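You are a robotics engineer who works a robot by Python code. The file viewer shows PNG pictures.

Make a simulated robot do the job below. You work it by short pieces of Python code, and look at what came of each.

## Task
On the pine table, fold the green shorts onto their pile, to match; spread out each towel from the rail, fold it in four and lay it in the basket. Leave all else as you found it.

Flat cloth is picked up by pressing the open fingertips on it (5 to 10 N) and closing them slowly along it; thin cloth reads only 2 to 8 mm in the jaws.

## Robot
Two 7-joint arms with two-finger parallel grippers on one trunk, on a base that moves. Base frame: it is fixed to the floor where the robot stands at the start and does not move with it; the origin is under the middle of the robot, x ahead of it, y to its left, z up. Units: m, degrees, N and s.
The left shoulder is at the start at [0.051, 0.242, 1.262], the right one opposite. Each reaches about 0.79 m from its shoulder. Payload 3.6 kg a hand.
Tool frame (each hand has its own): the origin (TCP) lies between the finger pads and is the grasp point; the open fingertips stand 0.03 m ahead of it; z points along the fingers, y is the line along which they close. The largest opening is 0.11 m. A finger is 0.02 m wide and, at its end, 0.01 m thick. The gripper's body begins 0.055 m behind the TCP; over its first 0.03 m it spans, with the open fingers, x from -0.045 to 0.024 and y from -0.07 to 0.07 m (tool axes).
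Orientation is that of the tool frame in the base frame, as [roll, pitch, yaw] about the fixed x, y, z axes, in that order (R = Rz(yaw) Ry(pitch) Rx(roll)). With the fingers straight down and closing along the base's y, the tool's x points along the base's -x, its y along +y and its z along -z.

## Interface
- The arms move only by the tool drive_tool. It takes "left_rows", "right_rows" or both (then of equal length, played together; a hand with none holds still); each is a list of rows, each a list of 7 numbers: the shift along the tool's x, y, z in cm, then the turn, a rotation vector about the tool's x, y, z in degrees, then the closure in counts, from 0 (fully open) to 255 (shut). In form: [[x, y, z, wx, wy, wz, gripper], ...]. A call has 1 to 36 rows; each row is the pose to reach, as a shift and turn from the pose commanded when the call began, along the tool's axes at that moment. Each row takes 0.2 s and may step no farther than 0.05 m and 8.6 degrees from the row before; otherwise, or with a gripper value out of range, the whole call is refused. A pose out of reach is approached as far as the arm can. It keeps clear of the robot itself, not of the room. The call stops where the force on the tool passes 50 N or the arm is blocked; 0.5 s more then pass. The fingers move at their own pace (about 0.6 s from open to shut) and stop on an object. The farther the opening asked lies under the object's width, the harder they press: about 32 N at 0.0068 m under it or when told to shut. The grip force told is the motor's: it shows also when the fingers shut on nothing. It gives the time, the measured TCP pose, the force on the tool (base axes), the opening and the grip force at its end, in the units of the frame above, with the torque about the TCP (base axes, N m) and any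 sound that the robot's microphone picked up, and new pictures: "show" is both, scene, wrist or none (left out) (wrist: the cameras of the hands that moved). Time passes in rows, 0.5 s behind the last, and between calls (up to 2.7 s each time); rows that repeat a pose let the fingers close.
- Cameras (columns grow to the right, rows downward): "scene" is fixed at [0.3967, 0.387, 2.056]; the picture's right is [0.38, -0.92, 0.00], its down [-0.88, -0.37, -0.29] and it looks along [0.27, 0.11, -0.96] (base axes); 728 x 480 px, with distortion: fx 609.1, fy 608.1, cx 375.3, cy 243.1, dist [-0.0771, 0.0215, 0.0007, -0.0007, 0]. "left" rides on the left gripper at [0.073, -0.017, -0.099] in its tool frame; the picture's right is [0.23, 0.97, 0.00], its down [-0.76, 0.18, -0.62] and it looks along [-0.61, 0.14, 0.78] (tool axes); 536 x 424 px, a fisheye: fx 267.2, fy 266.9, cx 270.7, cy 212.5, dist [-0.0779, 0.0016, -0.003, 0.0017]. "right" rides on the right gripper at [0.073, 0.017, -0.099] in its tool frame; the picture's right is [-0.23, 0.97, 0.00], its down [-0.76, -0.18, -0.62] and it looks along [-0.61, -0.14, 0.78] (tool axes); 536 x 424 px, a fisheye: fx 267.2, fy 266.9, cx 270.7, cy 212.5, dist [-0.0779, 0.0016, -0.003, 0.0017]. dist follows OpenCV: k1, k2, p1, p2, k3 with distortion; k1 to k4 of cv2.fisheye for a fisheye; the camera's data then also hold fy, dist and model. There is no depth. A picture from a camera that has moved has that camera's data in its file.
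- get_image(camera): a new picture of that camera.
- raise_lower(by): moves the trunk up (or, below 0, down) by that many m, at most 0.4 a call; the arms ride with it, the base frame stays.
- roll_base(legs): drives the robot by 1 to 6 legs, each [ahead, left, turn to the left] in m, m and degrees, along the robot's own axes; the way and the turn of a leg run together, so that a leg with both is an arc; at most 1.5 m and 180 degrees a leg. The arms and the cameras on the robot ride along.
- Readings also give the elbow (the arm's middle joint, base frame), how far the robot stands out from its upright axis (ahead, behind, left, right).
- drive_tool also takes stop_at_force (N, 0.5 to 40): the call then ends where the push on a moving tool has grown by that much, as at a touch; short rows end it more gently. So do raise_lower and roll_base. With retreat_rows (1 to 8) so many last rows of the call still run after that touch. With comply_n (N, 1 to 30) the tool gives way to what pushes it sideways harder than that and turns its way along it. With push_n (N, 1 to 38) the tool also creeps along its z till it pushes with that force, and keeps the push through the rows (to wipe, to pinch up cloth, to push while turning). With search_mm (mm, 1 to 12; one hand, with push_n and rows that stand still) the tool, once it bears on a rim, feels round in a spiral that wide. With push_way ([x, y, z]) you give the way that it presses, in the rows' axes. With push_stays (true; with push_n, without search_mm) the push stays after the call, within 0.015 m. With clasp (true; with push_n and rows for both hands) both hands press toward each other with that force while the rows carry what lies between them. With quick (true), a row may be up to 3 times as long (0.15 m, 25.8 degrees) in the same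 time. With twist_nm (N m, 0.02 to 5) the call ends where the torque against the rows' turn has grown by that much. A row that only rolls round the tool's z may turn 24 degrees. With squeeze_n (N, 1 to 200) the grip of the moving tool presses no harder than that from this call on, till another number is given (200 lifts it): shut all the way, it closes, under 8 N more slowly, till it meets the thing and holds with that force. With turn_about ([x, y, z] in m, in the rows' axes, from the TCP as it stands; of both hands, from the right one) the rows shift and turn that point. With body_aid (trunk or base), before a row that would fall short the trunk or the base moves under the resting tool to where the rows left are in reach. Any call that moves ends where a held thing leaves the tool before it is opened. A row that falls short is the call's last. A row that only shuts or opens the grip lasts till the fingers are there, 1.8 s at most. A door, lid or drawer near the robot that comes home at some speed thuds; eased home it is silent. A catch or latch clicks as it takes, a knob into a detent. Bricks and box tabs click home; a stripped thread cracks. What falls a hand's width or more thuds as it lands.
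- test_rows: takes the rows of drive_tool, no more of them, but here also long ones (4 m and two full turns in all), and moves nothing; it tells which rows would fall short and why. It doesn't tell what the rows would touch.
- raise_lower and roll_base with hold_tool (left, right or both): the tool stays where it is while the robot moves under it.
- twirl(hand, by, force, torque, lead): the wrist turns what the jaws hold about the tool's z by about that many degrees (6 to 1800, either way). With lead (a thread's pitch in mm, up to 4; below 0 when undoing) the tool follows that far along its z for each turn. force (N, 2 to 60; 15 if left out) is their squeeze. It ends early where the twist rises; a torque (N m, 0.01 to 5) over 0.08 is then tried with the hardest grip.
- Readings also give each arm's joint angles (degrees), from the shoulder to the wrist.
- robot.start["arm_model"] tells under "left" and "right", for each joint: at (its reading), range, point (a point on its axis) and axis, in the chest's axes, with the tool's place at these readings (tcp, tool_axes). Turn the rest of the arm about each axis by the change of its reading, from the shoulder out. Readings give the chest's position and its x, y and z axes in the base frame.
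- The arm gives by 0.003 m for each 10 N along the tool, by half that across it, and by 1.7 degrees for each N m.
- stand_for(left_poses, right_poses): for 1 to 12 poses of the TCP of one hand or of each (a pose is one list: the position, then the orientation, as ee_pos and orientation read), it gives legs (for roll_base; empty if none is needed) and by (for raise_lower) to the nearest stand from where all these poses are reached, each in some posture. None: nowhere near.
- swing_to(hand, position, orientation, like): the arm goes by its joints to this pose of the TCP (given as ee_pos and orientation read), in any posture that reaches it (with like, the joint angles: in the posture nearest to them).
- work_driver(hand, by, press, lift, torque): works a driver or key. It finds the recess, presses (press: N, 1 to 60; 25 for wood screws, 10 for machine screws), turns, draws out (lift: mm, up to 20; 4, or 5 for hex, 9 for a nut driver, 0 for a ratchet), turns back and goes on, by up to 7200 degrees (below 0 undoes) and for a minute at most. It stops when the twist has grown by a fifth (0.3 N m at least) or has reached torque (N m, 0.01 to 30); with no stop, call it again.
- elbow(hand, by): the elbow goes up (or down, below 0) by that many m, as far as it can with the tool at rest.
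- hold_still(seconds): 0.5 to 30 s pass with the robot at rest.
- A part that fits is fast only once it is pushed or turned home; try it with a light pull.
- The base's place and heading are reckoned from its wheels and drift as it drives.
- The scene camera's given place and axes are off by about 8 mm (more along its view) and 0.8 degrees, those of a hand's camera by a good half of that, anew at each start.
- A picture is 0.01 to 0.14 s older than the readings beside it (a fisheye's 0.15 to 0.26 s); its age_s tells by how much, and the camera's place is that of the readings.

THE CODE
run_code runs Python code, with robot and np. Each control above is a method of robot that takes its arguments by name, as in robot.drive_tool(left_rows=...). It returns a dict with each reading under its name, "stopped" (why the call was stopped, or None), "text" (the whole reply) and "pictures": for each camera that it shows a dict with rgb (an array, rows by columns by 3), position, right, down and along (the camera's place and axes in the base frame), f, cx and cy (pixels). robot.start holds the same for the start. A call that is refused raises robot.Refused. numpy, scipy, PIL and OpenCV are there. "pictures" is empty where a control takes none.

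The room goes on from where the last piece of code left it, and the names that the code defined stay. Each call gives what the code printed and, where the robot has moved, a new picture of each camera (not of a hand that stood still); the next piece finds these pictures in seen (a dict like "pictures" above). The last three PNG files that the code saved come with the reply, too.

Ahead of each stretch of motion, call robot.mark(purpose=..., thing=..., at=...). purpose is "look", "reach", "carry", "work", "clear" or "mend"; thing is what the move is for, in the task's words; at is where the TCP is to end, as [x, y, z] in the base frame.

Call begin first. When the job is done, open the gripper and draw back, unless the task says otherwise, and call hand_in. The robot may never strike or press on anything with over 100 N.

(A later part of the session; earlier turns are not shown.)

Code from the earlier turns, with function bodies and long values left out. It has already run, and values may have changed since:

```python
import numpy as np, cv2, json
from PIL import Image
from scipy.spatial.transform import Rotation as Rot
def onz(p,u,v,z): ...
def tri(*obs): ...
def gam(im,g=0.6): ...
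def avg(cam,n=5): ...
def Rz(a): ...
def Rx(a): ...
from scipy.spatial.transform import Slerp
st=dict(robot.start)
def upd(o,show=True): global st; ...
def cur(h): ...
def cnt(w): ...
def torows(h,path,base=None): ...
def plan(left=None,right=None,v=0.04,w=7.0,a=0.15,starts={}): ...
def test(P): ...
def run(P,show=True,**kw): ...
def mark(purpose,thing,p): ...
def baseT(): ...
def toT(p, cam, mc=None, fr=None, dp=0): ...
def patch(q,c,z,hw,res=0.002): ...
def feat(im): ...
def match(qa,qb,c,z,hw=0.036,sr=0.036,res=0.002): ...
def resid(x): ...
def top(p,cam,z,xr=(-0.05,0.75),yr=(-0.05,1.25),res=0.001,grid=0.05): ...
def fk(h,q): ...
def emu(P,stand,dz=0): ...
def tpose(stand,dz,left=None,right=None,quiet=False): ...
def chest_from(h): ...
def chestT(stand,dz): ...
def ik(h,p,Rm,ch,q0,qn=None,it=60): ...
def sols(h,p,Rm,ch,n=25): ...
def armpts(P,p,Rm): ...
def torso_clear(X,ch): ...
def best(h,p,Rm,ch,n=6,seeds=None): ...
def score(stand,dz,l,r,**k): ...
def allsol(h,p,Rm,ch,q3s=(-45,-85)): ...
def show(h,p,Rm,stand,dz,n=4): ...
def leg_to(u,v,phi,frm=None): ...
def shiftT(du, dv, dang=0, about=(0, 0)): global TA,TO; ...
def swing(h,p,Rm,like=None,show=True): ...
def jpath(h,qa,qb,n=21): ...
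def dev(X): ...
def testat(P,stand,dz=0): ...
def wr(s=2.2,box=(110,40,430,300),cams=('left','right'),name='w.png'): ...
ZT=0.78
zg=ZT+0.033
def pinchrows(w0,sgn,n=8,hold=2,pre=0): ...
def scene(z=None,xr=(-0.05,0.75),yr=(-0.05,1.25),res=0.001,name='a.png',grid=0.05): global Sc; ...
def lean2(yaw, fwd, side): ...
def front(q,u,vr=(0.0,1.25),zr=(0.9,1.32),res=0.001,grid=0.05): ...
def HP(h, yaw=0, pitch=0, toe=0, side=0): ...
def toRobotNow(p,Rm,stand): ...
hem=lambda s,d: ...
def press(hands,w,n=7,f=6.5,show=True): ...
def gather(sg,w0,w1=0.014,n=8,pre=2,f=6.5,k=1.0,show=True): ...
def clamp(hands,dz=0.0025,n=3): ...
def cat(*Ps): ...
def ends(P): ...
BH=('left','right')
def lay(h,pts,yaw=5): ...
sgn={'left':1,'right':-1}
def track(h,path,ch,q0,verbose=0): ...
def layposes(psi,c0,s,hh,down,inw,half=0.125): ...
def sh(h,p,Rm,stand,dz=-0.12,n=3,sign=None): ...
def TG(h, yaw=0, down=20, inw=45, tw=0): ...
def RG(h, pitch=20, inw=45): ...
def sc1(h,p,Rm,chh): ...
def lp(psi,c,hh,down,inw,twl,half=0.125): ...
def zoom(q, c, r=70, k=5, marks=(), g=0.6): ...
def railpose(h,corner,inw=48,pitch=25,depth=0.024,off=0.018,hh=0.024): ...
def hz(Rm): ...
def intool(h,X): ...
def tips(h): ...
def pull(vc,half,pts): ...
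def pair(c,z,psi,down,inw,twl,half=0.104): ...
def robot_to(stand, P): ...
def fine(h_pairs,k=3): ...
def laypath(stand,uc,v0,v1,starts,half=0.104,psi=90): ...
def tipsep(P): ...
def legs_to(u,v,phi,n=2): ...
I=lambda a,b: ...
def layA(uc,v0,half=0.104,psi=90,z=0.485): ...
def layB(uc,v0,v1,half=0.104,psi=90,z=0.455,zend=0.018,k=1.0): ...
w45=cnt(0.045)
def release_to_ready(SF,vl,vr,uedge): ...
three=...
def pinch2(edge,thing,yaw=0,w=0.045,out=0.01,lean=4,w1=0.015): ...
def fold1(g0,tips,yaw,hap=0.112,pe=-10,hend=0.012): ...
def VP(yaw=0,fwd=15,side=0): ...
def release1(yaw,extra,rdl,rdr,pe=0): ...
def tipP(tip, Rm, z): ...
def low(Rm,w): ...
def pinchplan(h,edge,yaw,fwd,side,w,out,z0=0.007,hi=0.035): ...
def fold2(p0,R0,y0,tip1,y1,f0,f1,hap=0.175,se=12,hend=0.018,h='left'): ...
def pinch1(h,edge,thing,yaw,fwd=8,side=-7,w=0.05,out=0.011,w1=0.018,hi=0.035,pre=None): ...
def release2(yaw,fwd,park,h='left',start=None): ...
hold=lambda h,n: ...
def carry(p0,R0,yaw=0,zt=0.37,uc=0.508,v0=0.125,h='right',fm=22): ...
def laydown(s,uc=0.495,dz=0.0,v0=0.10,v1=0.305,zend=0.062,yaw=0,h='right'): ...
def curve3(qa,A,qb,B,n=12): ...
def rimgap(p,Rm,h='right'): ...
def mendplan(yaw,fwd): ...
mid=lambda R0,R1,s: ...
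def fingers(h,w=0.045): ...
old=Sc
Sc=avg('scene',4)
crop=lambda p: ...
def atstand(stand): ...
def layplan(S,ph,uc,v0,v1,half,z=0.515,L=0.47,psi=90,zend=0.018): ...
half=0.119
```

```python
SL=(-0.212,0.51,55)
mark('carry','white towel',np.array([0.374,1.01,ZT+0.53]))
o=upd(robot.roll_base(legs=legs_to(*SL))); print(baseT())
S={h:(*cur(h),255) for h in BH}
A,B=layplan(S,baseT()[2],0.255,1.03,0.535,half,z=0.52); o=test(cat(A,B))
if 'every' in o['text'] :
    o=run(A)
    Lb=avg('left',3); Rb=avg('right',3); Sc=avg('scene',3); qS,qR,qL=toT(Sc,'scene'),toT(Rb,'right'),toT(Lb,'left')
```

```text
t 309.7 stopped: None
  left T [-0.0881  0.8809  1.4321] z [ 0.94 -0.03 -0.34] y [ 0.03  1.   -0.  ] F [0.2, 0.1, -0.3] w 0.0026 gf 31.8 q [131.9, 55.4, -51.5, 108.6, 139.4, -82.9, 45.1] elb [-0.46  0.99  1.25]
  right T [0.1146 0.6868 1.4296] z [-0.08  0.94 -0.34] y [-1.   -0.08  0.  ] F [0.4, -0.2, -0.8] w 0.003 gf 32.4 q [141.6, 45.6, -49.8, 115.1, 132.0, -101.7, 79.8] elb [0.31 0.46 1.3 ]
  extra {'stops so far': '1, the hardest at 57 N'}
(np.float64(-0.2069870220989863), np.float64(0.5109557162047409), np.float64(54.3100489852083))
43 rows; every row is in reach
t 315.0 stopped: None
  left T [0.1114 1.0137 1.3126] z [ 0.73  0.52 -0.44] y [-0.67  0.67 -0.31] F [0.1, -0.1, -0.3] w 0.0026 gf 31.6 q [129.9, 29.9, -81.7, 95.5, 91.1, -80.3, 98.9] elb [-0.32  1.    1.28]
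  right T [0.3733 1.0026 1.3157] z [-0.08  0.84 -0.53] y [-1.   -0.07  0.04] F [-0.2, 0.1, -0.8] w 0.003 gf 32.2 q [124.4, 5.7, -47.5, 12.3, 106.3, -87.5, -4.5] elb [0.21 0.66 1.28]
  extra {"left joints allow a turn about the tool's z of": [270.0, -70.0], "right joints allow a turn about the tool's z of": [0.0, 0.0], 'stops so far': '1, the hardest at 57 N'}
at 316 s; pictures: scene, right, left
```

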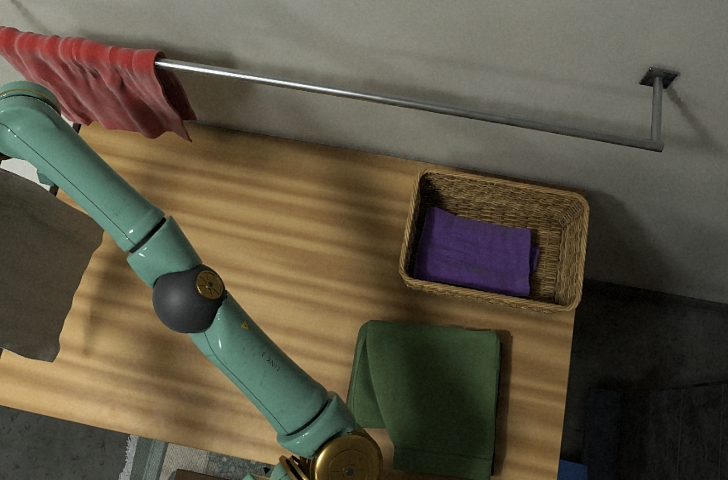

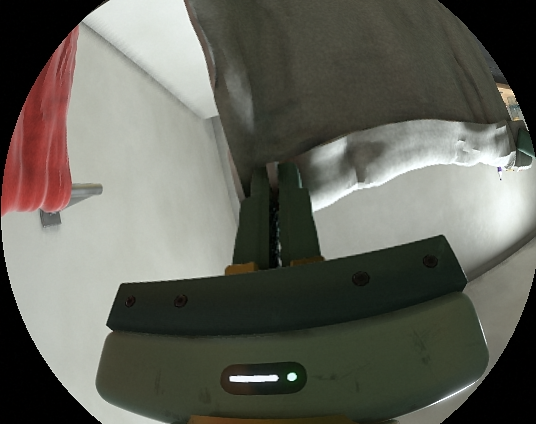

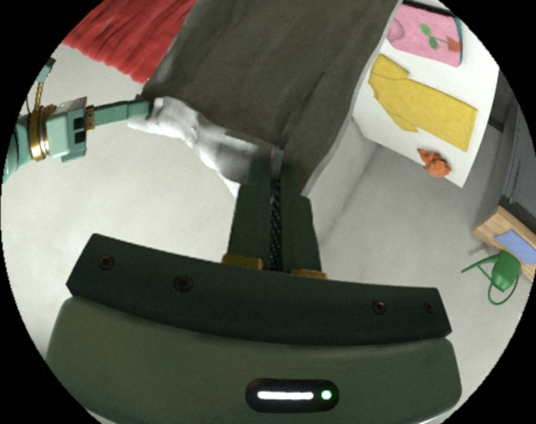

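```python
for px in((103,233),(80,275),(60,325),(55,360)):
    print(px,[onz(qS,*px,z).round(3) for z in(0.79,0.82,0.85,0.88)])
Image.fromarray(zoom(qS,(90,290),r=100,k=4,g=0.6)).save('a.png')
```

```text
(103, 233) [array([0.402, 1.038, 0.79 ]), array([0.395, 1.022, 0.82 ]), array([0.388, 1.006, 0.85 ]), array([0.381, 0.99 , 0.88 ])]
(80, 275) [array([0.301, 1.059, 0.79 ]), array([0.297, 1.043, 0.82 ]), array([0.292, 1.026, 0.85 ]), array([0.288, 1.01 , 0.88 ])]
(60, 325) [array([0.188, 1.068, 0.79 ]), array([0.187, 1.051, 0.82 ]), array([0.185, 1.035, 0.85 ]), array([0.183, 1.018, 0.88 ])]
(55, 360) [array([0.116, 1.055, 0.79 ]), array([0.116, 1.039, 0.82 ]), array([0.116, 1.022, 0.85 ]), array([0.116, 1.006, 0.88 ])]
crop origin -10 190 k 4
at 316 s; pictures: a.png
```

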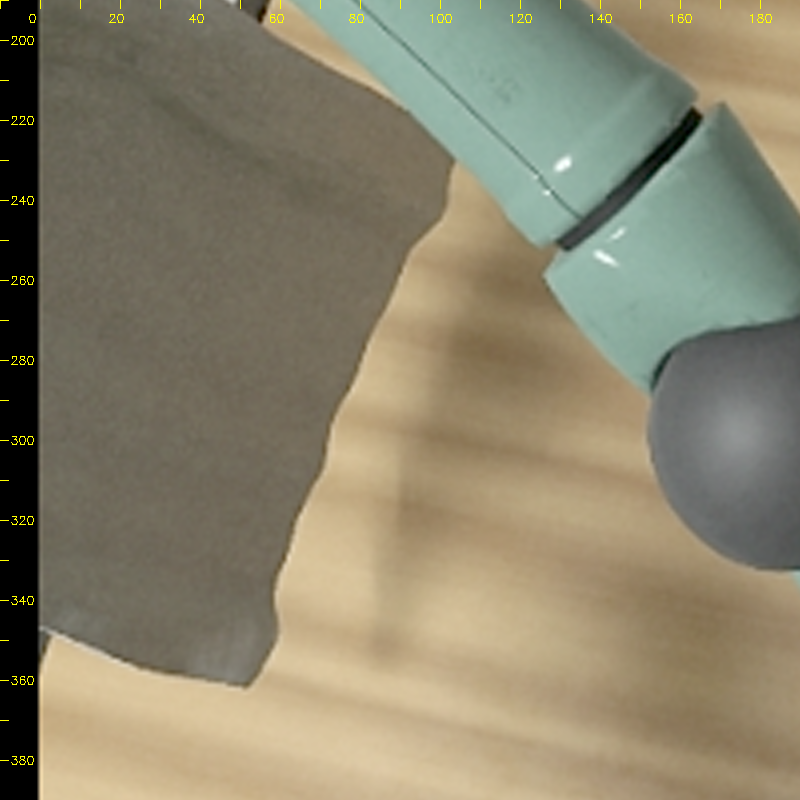

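```python
def layB2(uc,v0,v1,half,psi=90,zend=0.018,dz=0.0):
    D=v0-v1; pts=((0.05,0.482+dz,37,-16),(0.21,0.42+dz,50,-19),(0.48,0.288+dz/2,67,-27),(0.75,0.155,85,-34),(1,zend,100,-40))
    return plan(**fine([pair((uc,v0-D*s),ZT+zz,psi,dn,I(35-10*s,5+5*s),tw,half) for s,zz,dn,tw in pts]),v=0.03)
B=layB2(0.255,1.03,0.535,half); o=test(B)
if 'every' in o['text']:
    mark('work','white towel',B['right'][-1][0]); o=run(B)
    Lb=avg('left',3); Rb=avg('right',3); scene(xr=(0.0,0.55),yr=(0.35,1.15),res=0.0008,name='s.png')
```

```text
27 rows; every row is in reach
t 323.2 stopped: None
  left T [0.1295 0.5446 0.8266] z [ 0.22 -0.39 -0.89] y [-0.74  0.53 -0.42] F [0.1, -0.1, 0.5] w 0.0026 gf 31.6 q [83.2, -17.8, -105.4, 93.6, 88.9, -62.4, 129.3] elb [-0.1   0.87  1.04]
  right T [0.3798 0.5362 0.8318] z [-0.18 -0.18 -0.97] y [-0.98  0.03  0.17] F [0.0, -0.2, -0.5] w 0.003 gf 31.9 q [62.9, 80.9, -69.9, 107.9, 120.0, -106.4, 25.8] elb [0.33 0.32 1.1 ]
  extra {"left joints allow a turn about the tool's z of": [300.0, -40.0], "right joints allow a turn about the tool's z of": [150.0, -190.0], 'stops so far': '1, the hardest at 57 N'}
at 323 s; pictures: scene, right, left, s.png
```

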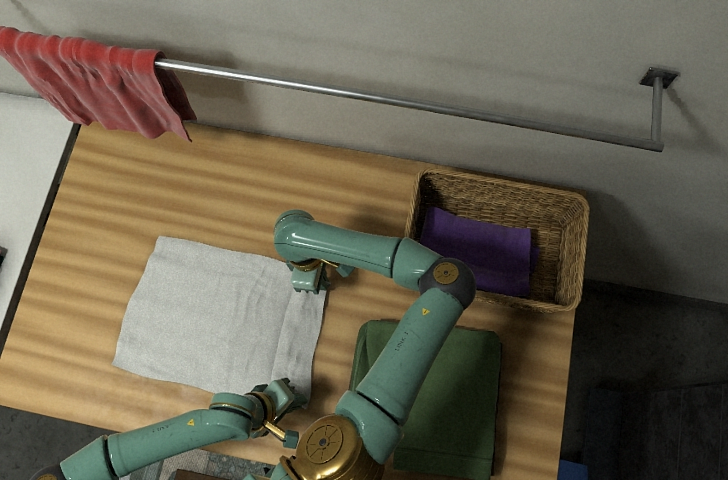

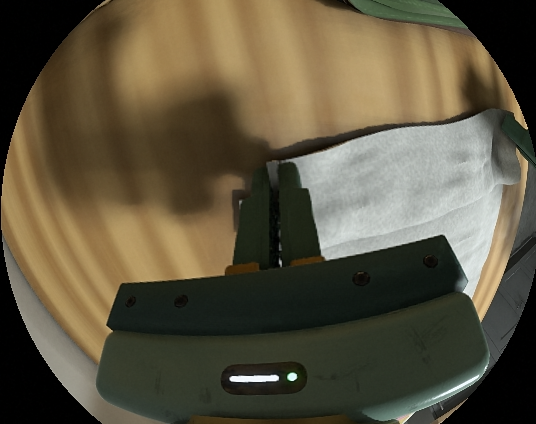

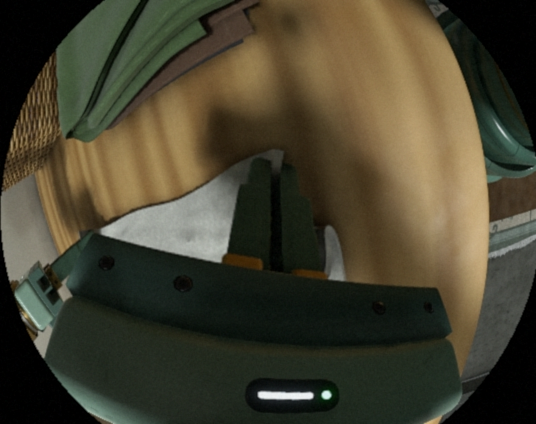

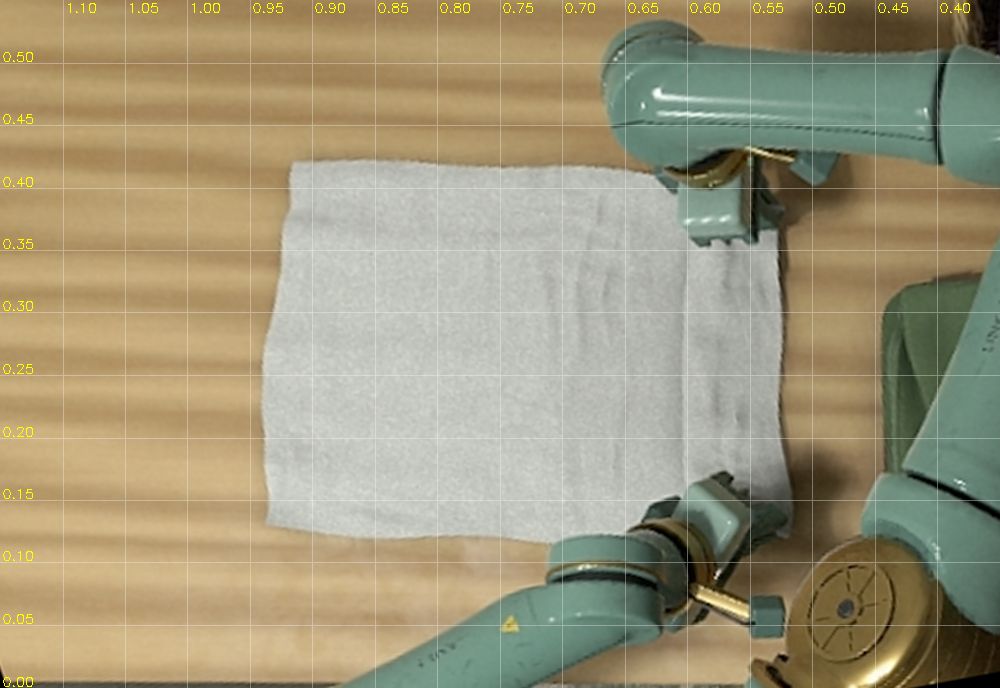

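```python
Sc=avg('scene',6); Rb=avg('right',4); Lb=avg('left',4)
def stretch(im,lo=2,hi=99.5):
    g=im.astype(float); a,b=np.percentile(g,lo),np.percentile(g,hi); return np.clip((g-a)/(b-a)*255,0,255).astype(np.uint8)
im=Sc['rgb'][220:420,95:345]; g=im.astype(float).mean(2); g=np.clip((g-120)/(200-120),0,1)
Image.fromarray(np.hstack([cv2.resize(im,None,fx=3,fy=3,interpolation=cv2.INTER_CUBIC),cv2.resize(np.dstack([(g*255).astype(np.uint8)]*3),None,fx=3,fy=3,interpolation=cv2.INTER_CUBIC)])).save('a.png')
Image.fromarray(np.hstack([cv2.resize(Rb['rgb'][80:320,290:536],None,fx=3.2,fy=3.2,interpolation=cv2.INTER_CUBIC),cv2.resize(gam(Lb['rgb'],0.6)[110:350,180:400],None,fx=3.2,fy=3.2,interpolation=cv2.INTER_CUBIC)])).save('b.png')
```

```text
at 323 s; pictures: a.png, b.png
```

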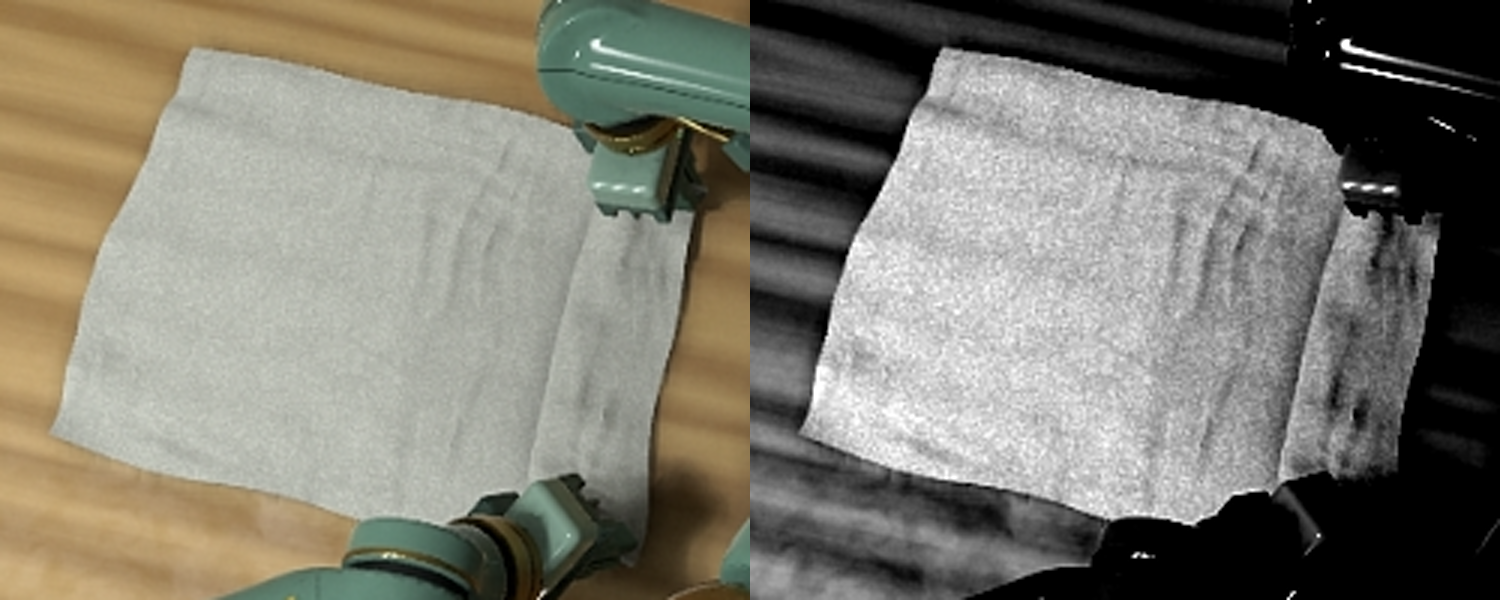

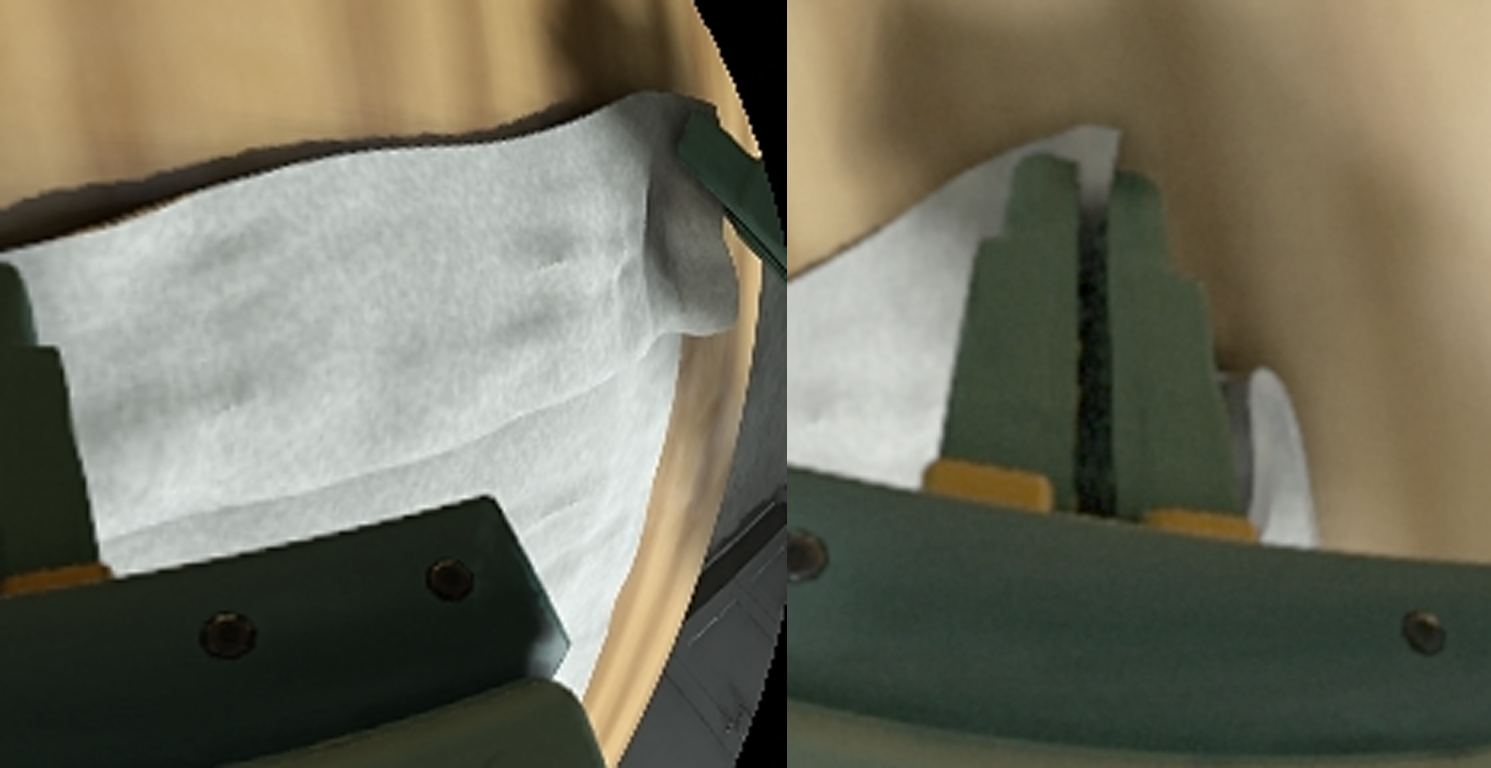

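```python
qS,qR,qL=toT(Sc,'scene'),toT(Rb,'right'),toT(Lb,'left')
print('lower crease (left cam)',[onz(qL,328,225,z).round(3) for z in(0.785,0.79,0.795)])
print('upper crease (scene)',[onz(qS,280,335,z).round(3) for z in(0.80,)], 'right cam',[onz(qR,400,231,z).round(3) for z in(0.795,0.80,0.805,0.81)])
print('hem mid: scene',onz(qS,317,335,0.795).round(3),'right',[onz(qR,400,128,z).round(3) for z in(0.785,0.79,0.795,0.80)])
print('left corner',tri((qL,283,149),(qS,303,408)),tri((qL,283,149),(qR,512,111)))
for h in BH:
    p,Rm=cur(h); print(h,'tip',(p+0.03*Rm[:,2]).round(3),'cam',(p+Rm@[0.073,-0.017*sgn[h],-0.099]).round(3))
p,Rm=cur('right'); print([round(rimgap(p-[0,d,0],Rm),3) for d in(0.05,0.07,0.08)])
three((0.0,0.5),(0.2,0.7),ZT+0.02,0.0009)
```

```text
lower crease (left cam) [array([0.121, 0.575, 0.785]), array([0.119, 0.573, 0.79 ]), array([0.118, 0.571, 0.795])]
upper crease (scene) [array([0.254, 0.6  , 0.8  ])] right cam [array([0.284, 0.606, 0.795]), array([0.287, 0.602, 0.8  ]), array([0.29 , 0.597, 0.805]), array([0.293, 0.593, 0.81 ])]
hem mid: scene [0.269 0.526 0.795] right [array([0.271, 0.524, 0.785]), array([0.275, 0.523, 0.79 ]), array([0.278, 0.521, 0.795]), array([0.281, 0.52 , 0.8  ])]
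left corner (array([0.1202, 0.5216, 0.8173]), [0.0007, 0.0007]) (array([0.1219, 0.5187, 0.8124]), [0.0036, 0.0036])
left tip [0.136 0.533 0.8  ] cam [0.074 0.52  0.935]
right tip [0.375 0.531 0.803] cam [0.381 0.482 0.944]
[0.065, 0.052, 0.047]
at 323 s; pictures: a.png
```

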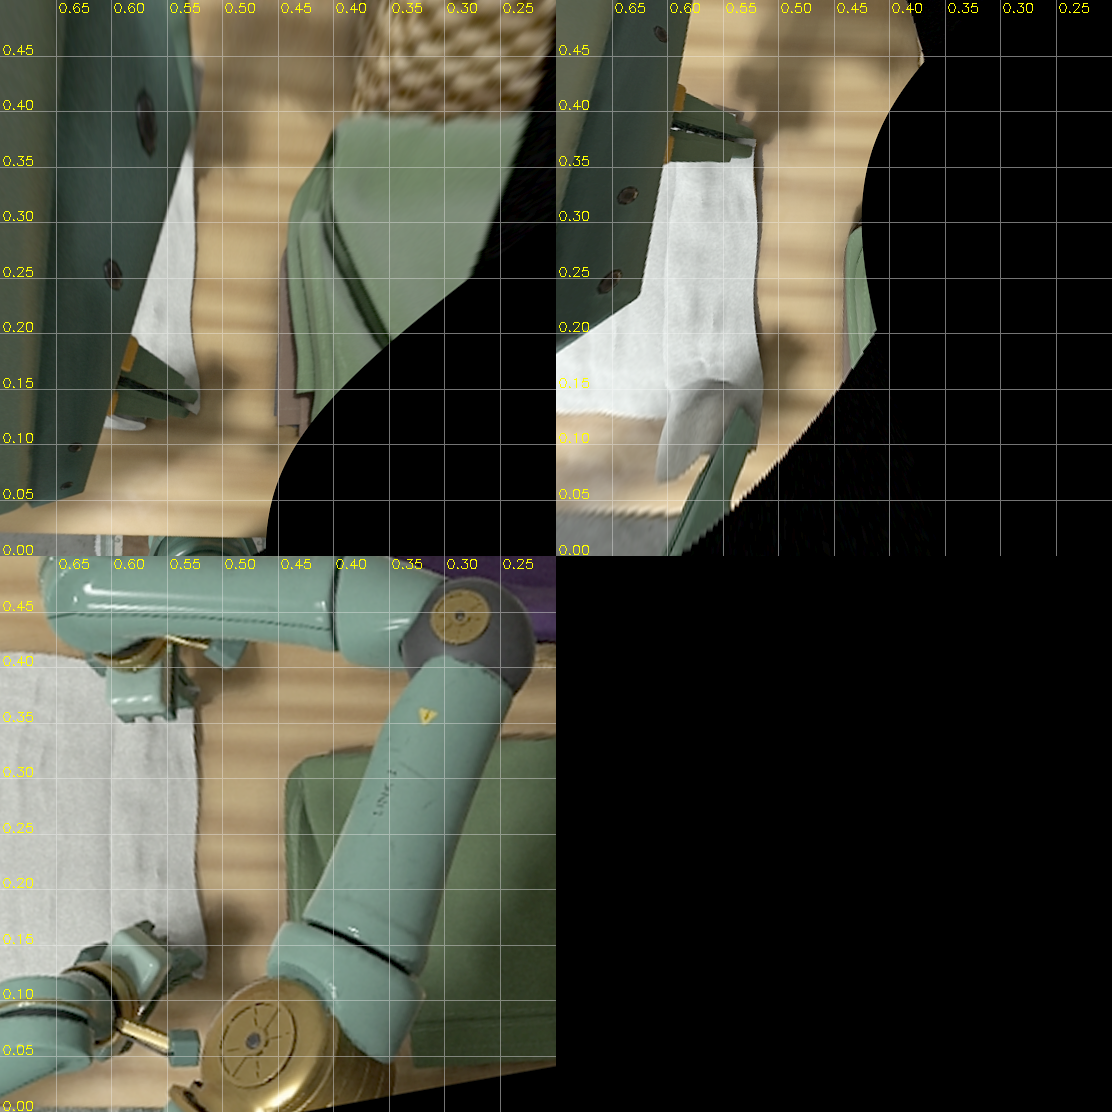

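```python
b=baseT(); mark('work','white towel',cur('right')[0]-[0,0.065,0])
o=upd(robot.roll_base(legs=[leg_to(b[0],b[1]-0.065,b[2])])); print(baseT())
Lb=avg('left',3); Rb=avg('right',3); scene(xr=(0.0,0.55),yr=(0.3,1.1),res=0.0008,name='s.png')
```

```text
t 324.7 stopped: None
  left T [0.1301 0.4788 0.8266] z [ 0.22 -0.39 -0.89] y [-0.74  0.53 -0.42] F [0.1, 0.1, 0.2] w 0.0026 gf 31.8 q [82.8, -17.3, -104.9, 92.5, 90.0, -62.2, 127.0] elb [-0.1   0.81  1.04]
  right T [0.3803 0.4706 0.832 ] z [-0.17 -0.18 -0.97] y [-0.98  0.03  0.17] F [-0.2, -0.6, -0.5] w 0.003 gf 31.6 q [63.4, 79.1, -69.9, 105.9, 120.5, -107.9, 26.1] elb [0.33 0.26 1.09]
  extra {'stops so far': '1, the hardest at 57 N'}
(np.float64(-0.20774949108741386), np.float64(0.4478844974037562), np.float64(54.7100489852083))
at 325 s; pictures: scene, right, left, s.png
```

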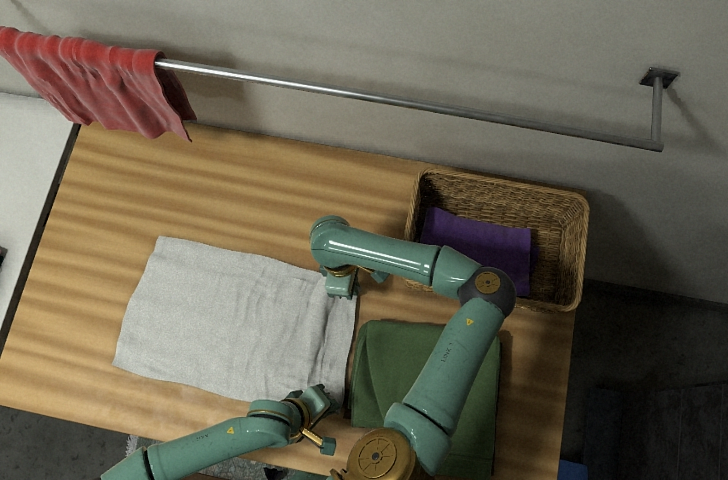

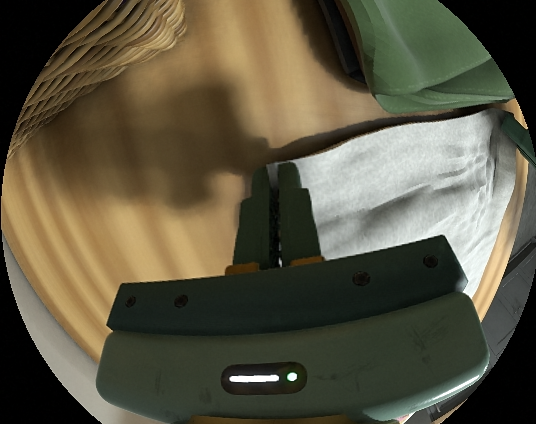

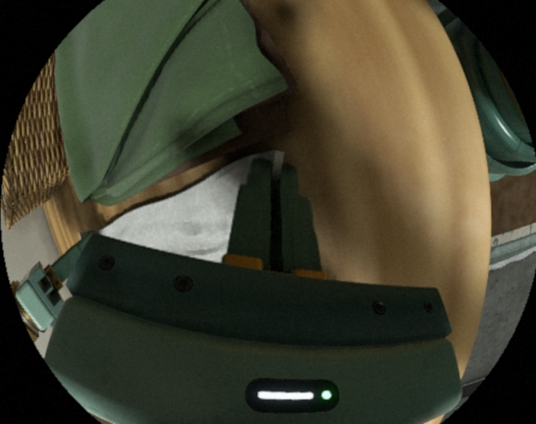

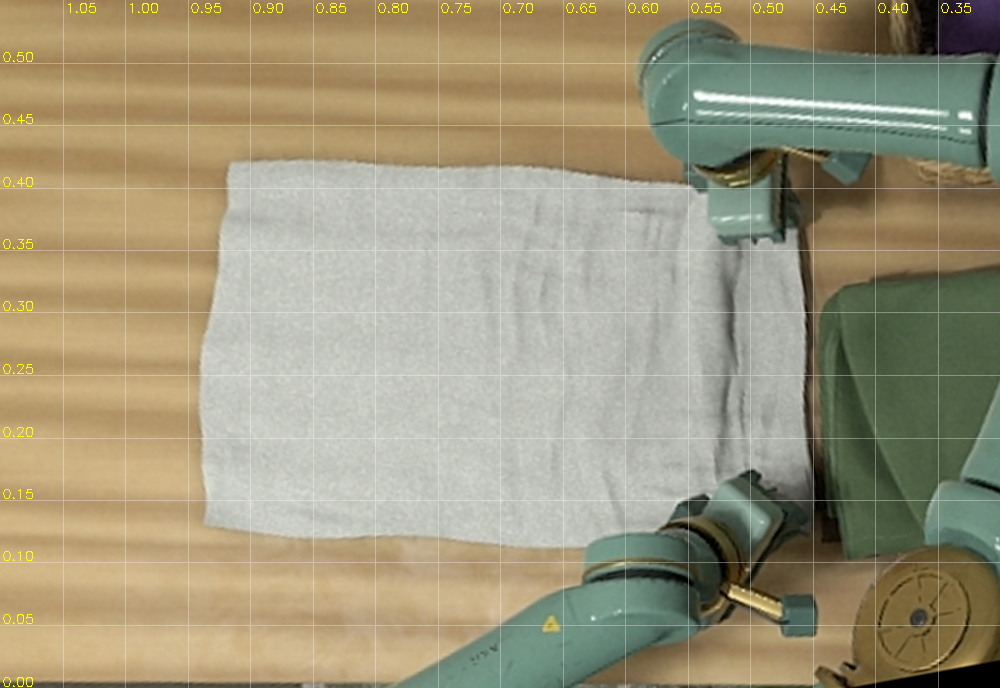

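```python
def release_to_ready(SF,vl,vr,uedge,dv=0.003):
    e={h:cur(h) for h in BH}; out={'left':np.array([-1.,0,0]),'right':np.array([1.,0,0])}
    rd={'left':toRobotNow((uedge['left']+0.02,vl,zg+0.075),HP('left',0,6),SF),'right':toRobotNow((uedge['right']+0.02,vr,zg+0.085),HP('right',0,6),SF)}
    W={}
    for h in BH:
        p,Rm=e[h]; mid=Slerp([0,1],Rot.from_matrix([Rm,rd[h][1]]))(0.15).as_matrix()
        W[h]=[(p+0.003*out[h],Rm,cnt(0.022)),(p+0.016*out[h]+[0,dv,0.004],Rm,cnt(0.034)),(p+0.025*out[h]+[0,0.018,0.065],mid,w45),(*rd[h],w45)]
    return plan(**W,v=0.035,w=8,a=0.12)
def seq(stand,edge,tips,pe=-10):
    R0=release_to_ready(stand,edge['left'][1],edge['right'][1],{h:edge[h][0] for h in BH})
    g0={h:np.r_[edge[h],zg]+[0.025,0,0] for h in BH}
    pts={h:[(g0[h]-[0.015,0,0],HP(h,0,4),255),(g0[h],HP(h,0,4),255)] for h in BH}
    for h in BH:
        a=g0[h][:2]; Re=HP(h,0,pe); b=np.array(tips[h])-0.03*Re[:2,2]; m=lambda s,z:np.r_[a+(b-a)*s,zg+z]
        pts[h]+=[(m(0.27,0.095),HP(h,0,10),255),(m(0.5,0.112),HP(h,0,2),255),(m(0.78,0.073),HP(h,0,pe*.6),255),(m(1,0.012),Re,255),(m(1,0.015)+[0.03,0,0],HP(h,0,5),255)]
    Q=emu(pts,stand); R1={h:R0[h][::2]+[R0[h][-1]] for h in BH}
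    return R0,cat(R1,Q)
edge={'left':(0.128,0.90),'right':(0.11,0.49)}; tips={'left':(0.40,0.885),'right':(0.385,0.49)}
for stand in((-0.21,0.56,8),(-0.21,0.56,3),(-0.21,0.60,4),(-0.22,0.60,0),(-0.225,0.695,0)):
    for pe in(-10,0):
        R0,Q=seq(stand,edge,tips,pe); t=robot.test_rows(**{h+'_rows':torows(h,Q[h]) for h in BH})['text']
        print(stand,pe,len(Q['left']),' | '.join(x[:150] for x in t.split('\n')))
```

```text
(-0.21, 0.56, 8) -10 20 left hand would fall short: row 3, 4, 5, 6, 7, 8, 9, 10, 11, 19 (row 3: the arm would meet the robot's body; short by 0.009 m and 2.0 degrees; another | right hand would fall short: row 11 (row 11: the arm would meet the other arm; short by 0.059 m and 4.0 degrees; another posture of the arm reaches th
(-0.21, 0.56, 8) 0 20 left hand would fall short: row 3, 4, 5, 6, 7, 8, 9, 10, 11 (row 3: the arm would meet the robot's body; short by 0.009 m and 2.0 degrees; another pos | right hand would fall short: row 11 (row 11: the arm would meet the other arm; short by 0.059 m and 4.0 degrees; another posture of the arm reaches th
(-0.21, 0.56, 3) -10 20 left hand would fall short: row 3, 4, 5, 6, 7, 8, 9, 10, 11, 12 (row 3: the arm would meet the robot's body; short by 0.007 m and 2.0 degrees; another | right hand would fall short: row 11 (row 11: the arm would meet the other arm; short by 0.033 m and 2.0 degrees; another posture of the arm reaches th
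(-0.21, 0.56, 3) 0 20 left hand would fall short: row 3, 4, 5, 6, 7, 8, 9, 10, 11, 12 (row 3: the arm would meet the robot's body; short by 0.007 m and 2.0 degrees; another | right hand would fall short: row 11 (row 11: the arm would meet the other arm; short by 0.033 m and 2.0 degrees; another posture of the arm reaches th
(-0.21, 0.6, 4) -10 19 left hand would fall short: row 3, 4, 5, 6, 7, 8, 9, 10 (row 3: the arm would meet the robot's body; short by 0.011 m and 3.0 degrees; another posture
(-0.21, 0.6, 4) 0 19 left hand would fall short: row 3, 4, 5, 6, 7, 8, 9, 10 (row 3: the arm would meet the robot's body; short by 0.011 m and 3.0 degrees; another posture
(-0.22, 0.6, 0) -10 20 left hand would fall short: row 3, 4, 5, 6, 7, 8, 9, 10, 11, 12 (row 3: the arm would meet the robot's body; short by 0.008 m and 2.0 degrees; another | right hand would fall short: row 11 (row 11: the arm would meet the other arm; short by 0.034 m and 3.0 degrees; another posture of the arm reaches th
(-0.22, 0.6, 0) 0 20 left hand would fall short: row 3, 4, 5, 6, 7, 8, 9, 10, 11, 12 (row 3: the arm would meet the robot's body; short by 0.008 m and 2.0 degrees; another | right hand would fall short: row 11 (row 11: the arm would meet the other arm; short by 0.034 m and 3.0 degrees; another posture of the arm reaches th
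(-0.225, 0.695, 0) -10 18 left hand would fall short: row 3, 4, 5, 6, 7, 8, 9, 10, 11, 12, 13, 14, 15, 16, 17 (row 3: the arm would meet the robot's body; short by 0.01 m and 3
(-0.225, 0.695, 0) 0 18 left hand would fall short: row 3, 4, 5, 6, 7, 8, 9, 10, 11, 12, 13, 14, 15, 16, 17 (row 3: the arm would meet the robot's body; short by 0.01 m and 3
at 325 s; pictures: scene
```

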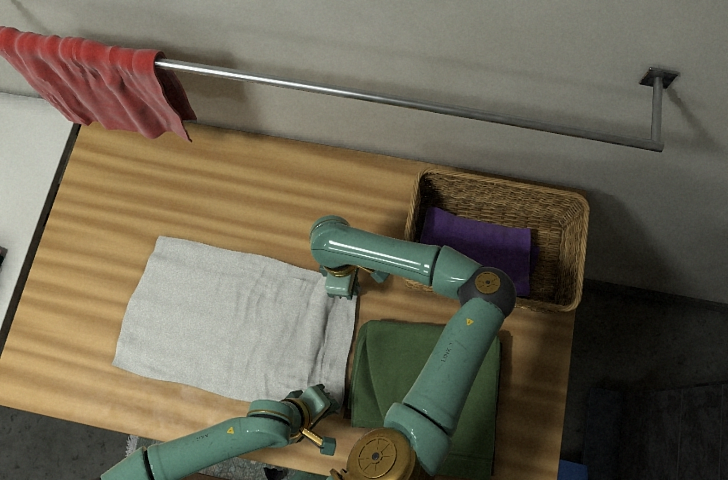

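```python
def release_to_ready(SF,vl,vr,uedge,dv=0.003,L=((0.0,0.002,0.0),(-0.004,0.012,0.010),(0.0,0.045,0.06)),ms=0.12):
    e={h:cur(h) for h in BH}
    rd={'left':toRobotNow((uedge['left']+0.02,vl,zg+0.075),HP('left',0,6),SF),'right':toRobotNow((uedge['right']+0.02,vr,zg+0.085),HP('right',0,6),SF)}
    W={}; D={'left':L,'right':((0.003,0,0),(0.016,dv,0.004),(0.025,0.018,0.065))}
    for h in BH:
        p,Rm=e[h]; mid=Slerp([0,1],Rot.from_matrix([Rm,rd[h][1]]))(ms).as_matrix(); d=np.array(D[h])
        W[h]=[(p+d[0],Rm,cnt(0.022)),(p+d[1],Rm,cnt(0.032)),(p+d[2],mid,cnt(0.036)),(*rd[h],w45)]
    return plan(**W,v=0.035,w=8,a=0.12)
for stand in((-0.21,0.56,8),(-0.21,0.58,8),(-0.21,0.60,4),(-0.22,0.62,4),(-0.225,0.695,0)):
    for pe in(-10,):
        R0,Q=seq(stand,edge,tips,pe); t=robot.test_rows(**{h+'_rows':torows(h,Q[h]) for h in BH})['text']
        print(stand,pe,len(Q['left']),' | '.join(x[:150] for x in t.split('\n')))
        print('    release only:',' | '.join(x[:150] for x in robot.test_rows(**{h+'_rows':torows(h,R0[h]) for h in BH})['text'].split('\n')))
```

```text
(-0.21, 0.56, 8) -10 19 left hand would fall short: row 18 (row 18: the arm is stretched; short by 0.011 m and 1.0 degrees; another posture of the arm reaches the last pose; 
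    release only: every row is in reach
(-0.21, 0.58, 8) -10 19 left hand would fall short: row 18 (row 18: the arm is stretched; short by 0.008 m and 0.0 degrees; another posture of the arm reaches the last pose; 
    release only: every row is in reach
(-0.21, 0.6, 4) -10 19 every row is in reach
    release only: every row is in reach
(-0.22, 0.62, 4) -10 19 every row is in reach
    release only: every row is in reach
(-0.225, 0.695, 0) -10 18 every row is in reach
    release only: every row is in reach
at 325 s; pictures: scene
```

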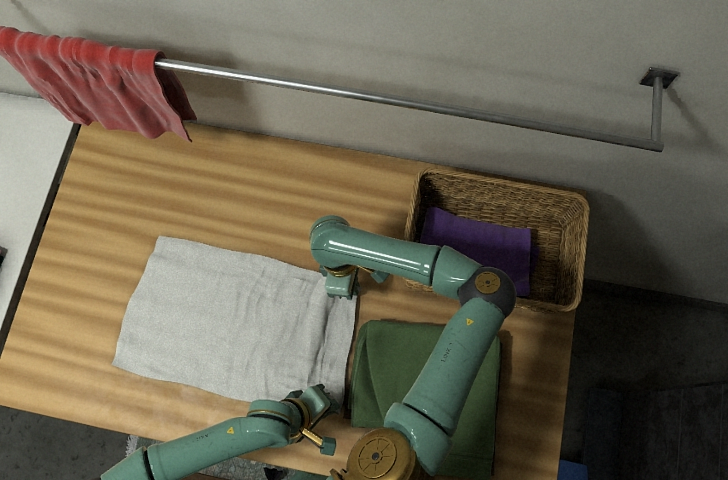

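```python
def later(vL,vR,uc=0.345,fe=12):
    T=lambda u,v,z,yaw,fw,sd:(tipP((u,v),VP(yaw,fw,sd),z),VP(yaw,fw,sd),255)
    park=(np.array([0.218,0.28,1.0]),VP(-4,20,0),255); pl=(np.array([0.24,0.95,1.02]),VP(0,18,-4),255)
    Lf=[T(uc,vL-0.015,0.08,0,12,-5),T(uc,vL-0.015,0.006,0,8,-7),T(uc,(vL+vR)/2,0.175,0,13,0),T(uc,vR+0.025,0.018,0,18,0),T(uc,vR,0.021,0,18,-3),T(0.3,0.7,0.2,0,18,-4),pl,pl,pl,pl,pl,pl]
    Rt=[park]*6+[T(uc+0.01,vR+0.02,0.08,0,8,10),T(uc+0.01,vR+0.018,0.008,0,8,12),T(0.37,0.5,0.3,0,12,5),T(0.5,0.31,0.38,0,18,6),T(0.5,0.25,0.25,0,15,12),T(0.503,0.10,0.085,0,fe,-2)]
    return {'left':Lf,'right':Rt}
for stand in((-0.21,0.60,4),(-0.21,0.58,3),(-0.205,0.575,4),(-0.205,0.56,5)):
    R0,Q=seq(stand,edge,tips,-10); Q=cat(Q,emu(later(0.93,0.45),stand))
    t=robot.test_rows(**{h+'_rows':torows(h,Q[h]) for h in BH})['text']
    print(stand,len(Q['left']),' | '.join(x[:170] for x in t.split('\n')))
```

```text
(-0.21, 0.6, 4) 31 right hand would fall short: row 31 (row 31: the arm is stretched; short by 0.055 m and 4.0 degrees; the last pose is in reach with the trunk moved by -0.05 m; with body_
(-0.21, 0.58, 3) 32 right hand would fall short: row 32 (row 32: the arm is stretched; short by 0.041 m and 3.0 degrees; the last pose is in reach with the trunk moved by -0.05 m; with body_
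(-0.205, 0.575, 4) 32 every row is in reach
(-0.205, 0.56, 5) 32 every row is in reach
at 325 s; pictures: scene
```

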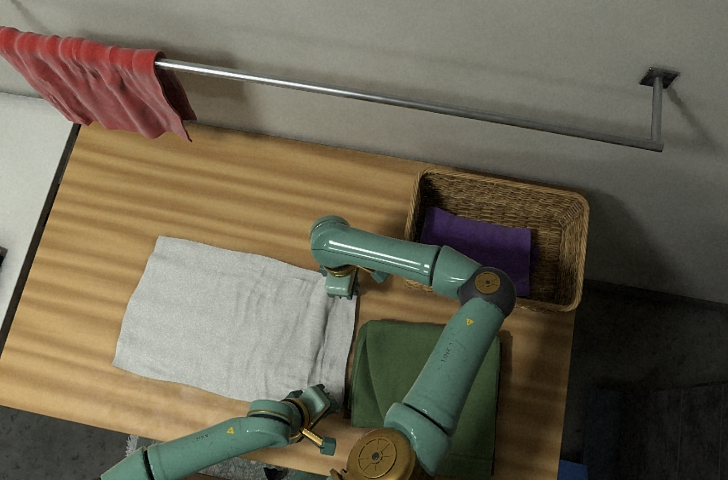

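```python
SG=(-0.204,0.56,5)
R0=release_to_ready(SG,0.90,0.49,{'left':0.128,'right':0.11}); o=test(R0)
if 'every' in o['text']:
    mark('clear','white towel',R0['right'][-1][0]); o=run(R0)
    if not o['stopped']:
        mark('reach','white towel',np.array([0.13,0.49,zg+0.085])); o=upd(robot.roll_base(legs=legs_to(*SG))); print(baseT())
    Lb=avg('left',3); Rb=avg('right',3); Sc=avg('scene',3); three((0.03,0.5),(0.38,1.02),res=0.0009)
```

```text
23 rows; every row is in reach
t 331.4 stopped: None
  left T [-0.2407  0.9358  0.8876] z [ 0.06  0.08 -1.  ] y [0.64 0.76 0.1 ] F [0.3, 0.1, 0.1] w 0.0449 gf 0.1 q [87.8, 78.6, -92.8, 127.9, 101.6, -88.8, -17.4] elb [-0.55  0.9   1.11]
  right T [0.0622 0.6578 0.8983] z [ 0.07  0.08 -0.99] y [-0.64 -0.76 -0.11] F [0.0, 0.4, -0.8] w 0.0455 gf 0.1 q [82.2, 25.2, -85.7, 131.2, 115.2, -127.2, 63.4] elb [0.29 0.54 1.04]
  extra {"left joints allow a turn about the tool's z of": [160.0, -180.0], "right joints allow a turn about the tool's z of": [120.0, -250.0], 'stops so far': '1, the hardest at 57 N'}
t 334.7 stopped: None
  left T [0.143  0.904  0.8881] z [ 0.1   0.01 -0.99] y [0.99 0.02 0.1 ] F [0.0, -0.1, -0.1] w 0.0449 gf 0.2 q [88.1, 78.4, -92.8, 128.8, 101.5, -89.6, -16.0] elb [-0.08  1.11  1.11]
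  right T [0.1333 0.4934 0.898 ] z [ 0.11 -0.   -0.99] y [-0.99 -0.02 -0.11] F [0.1, 0.0, -0.3] w 0.0455 gf 0.0 q [82.1, 25.9, -85.5, 132.0, 115.0, -127.1, 63.4] elb [0.2  0.24 1.04]
  extra {'stops so far': '1, the hardest at 57 N'}
(np.float64(-0.20180487524000354), np.float64(0.5537696783424821), np.float64(6.0100489852083))
at 335 s; pictures: scene, right, left, a.png
```

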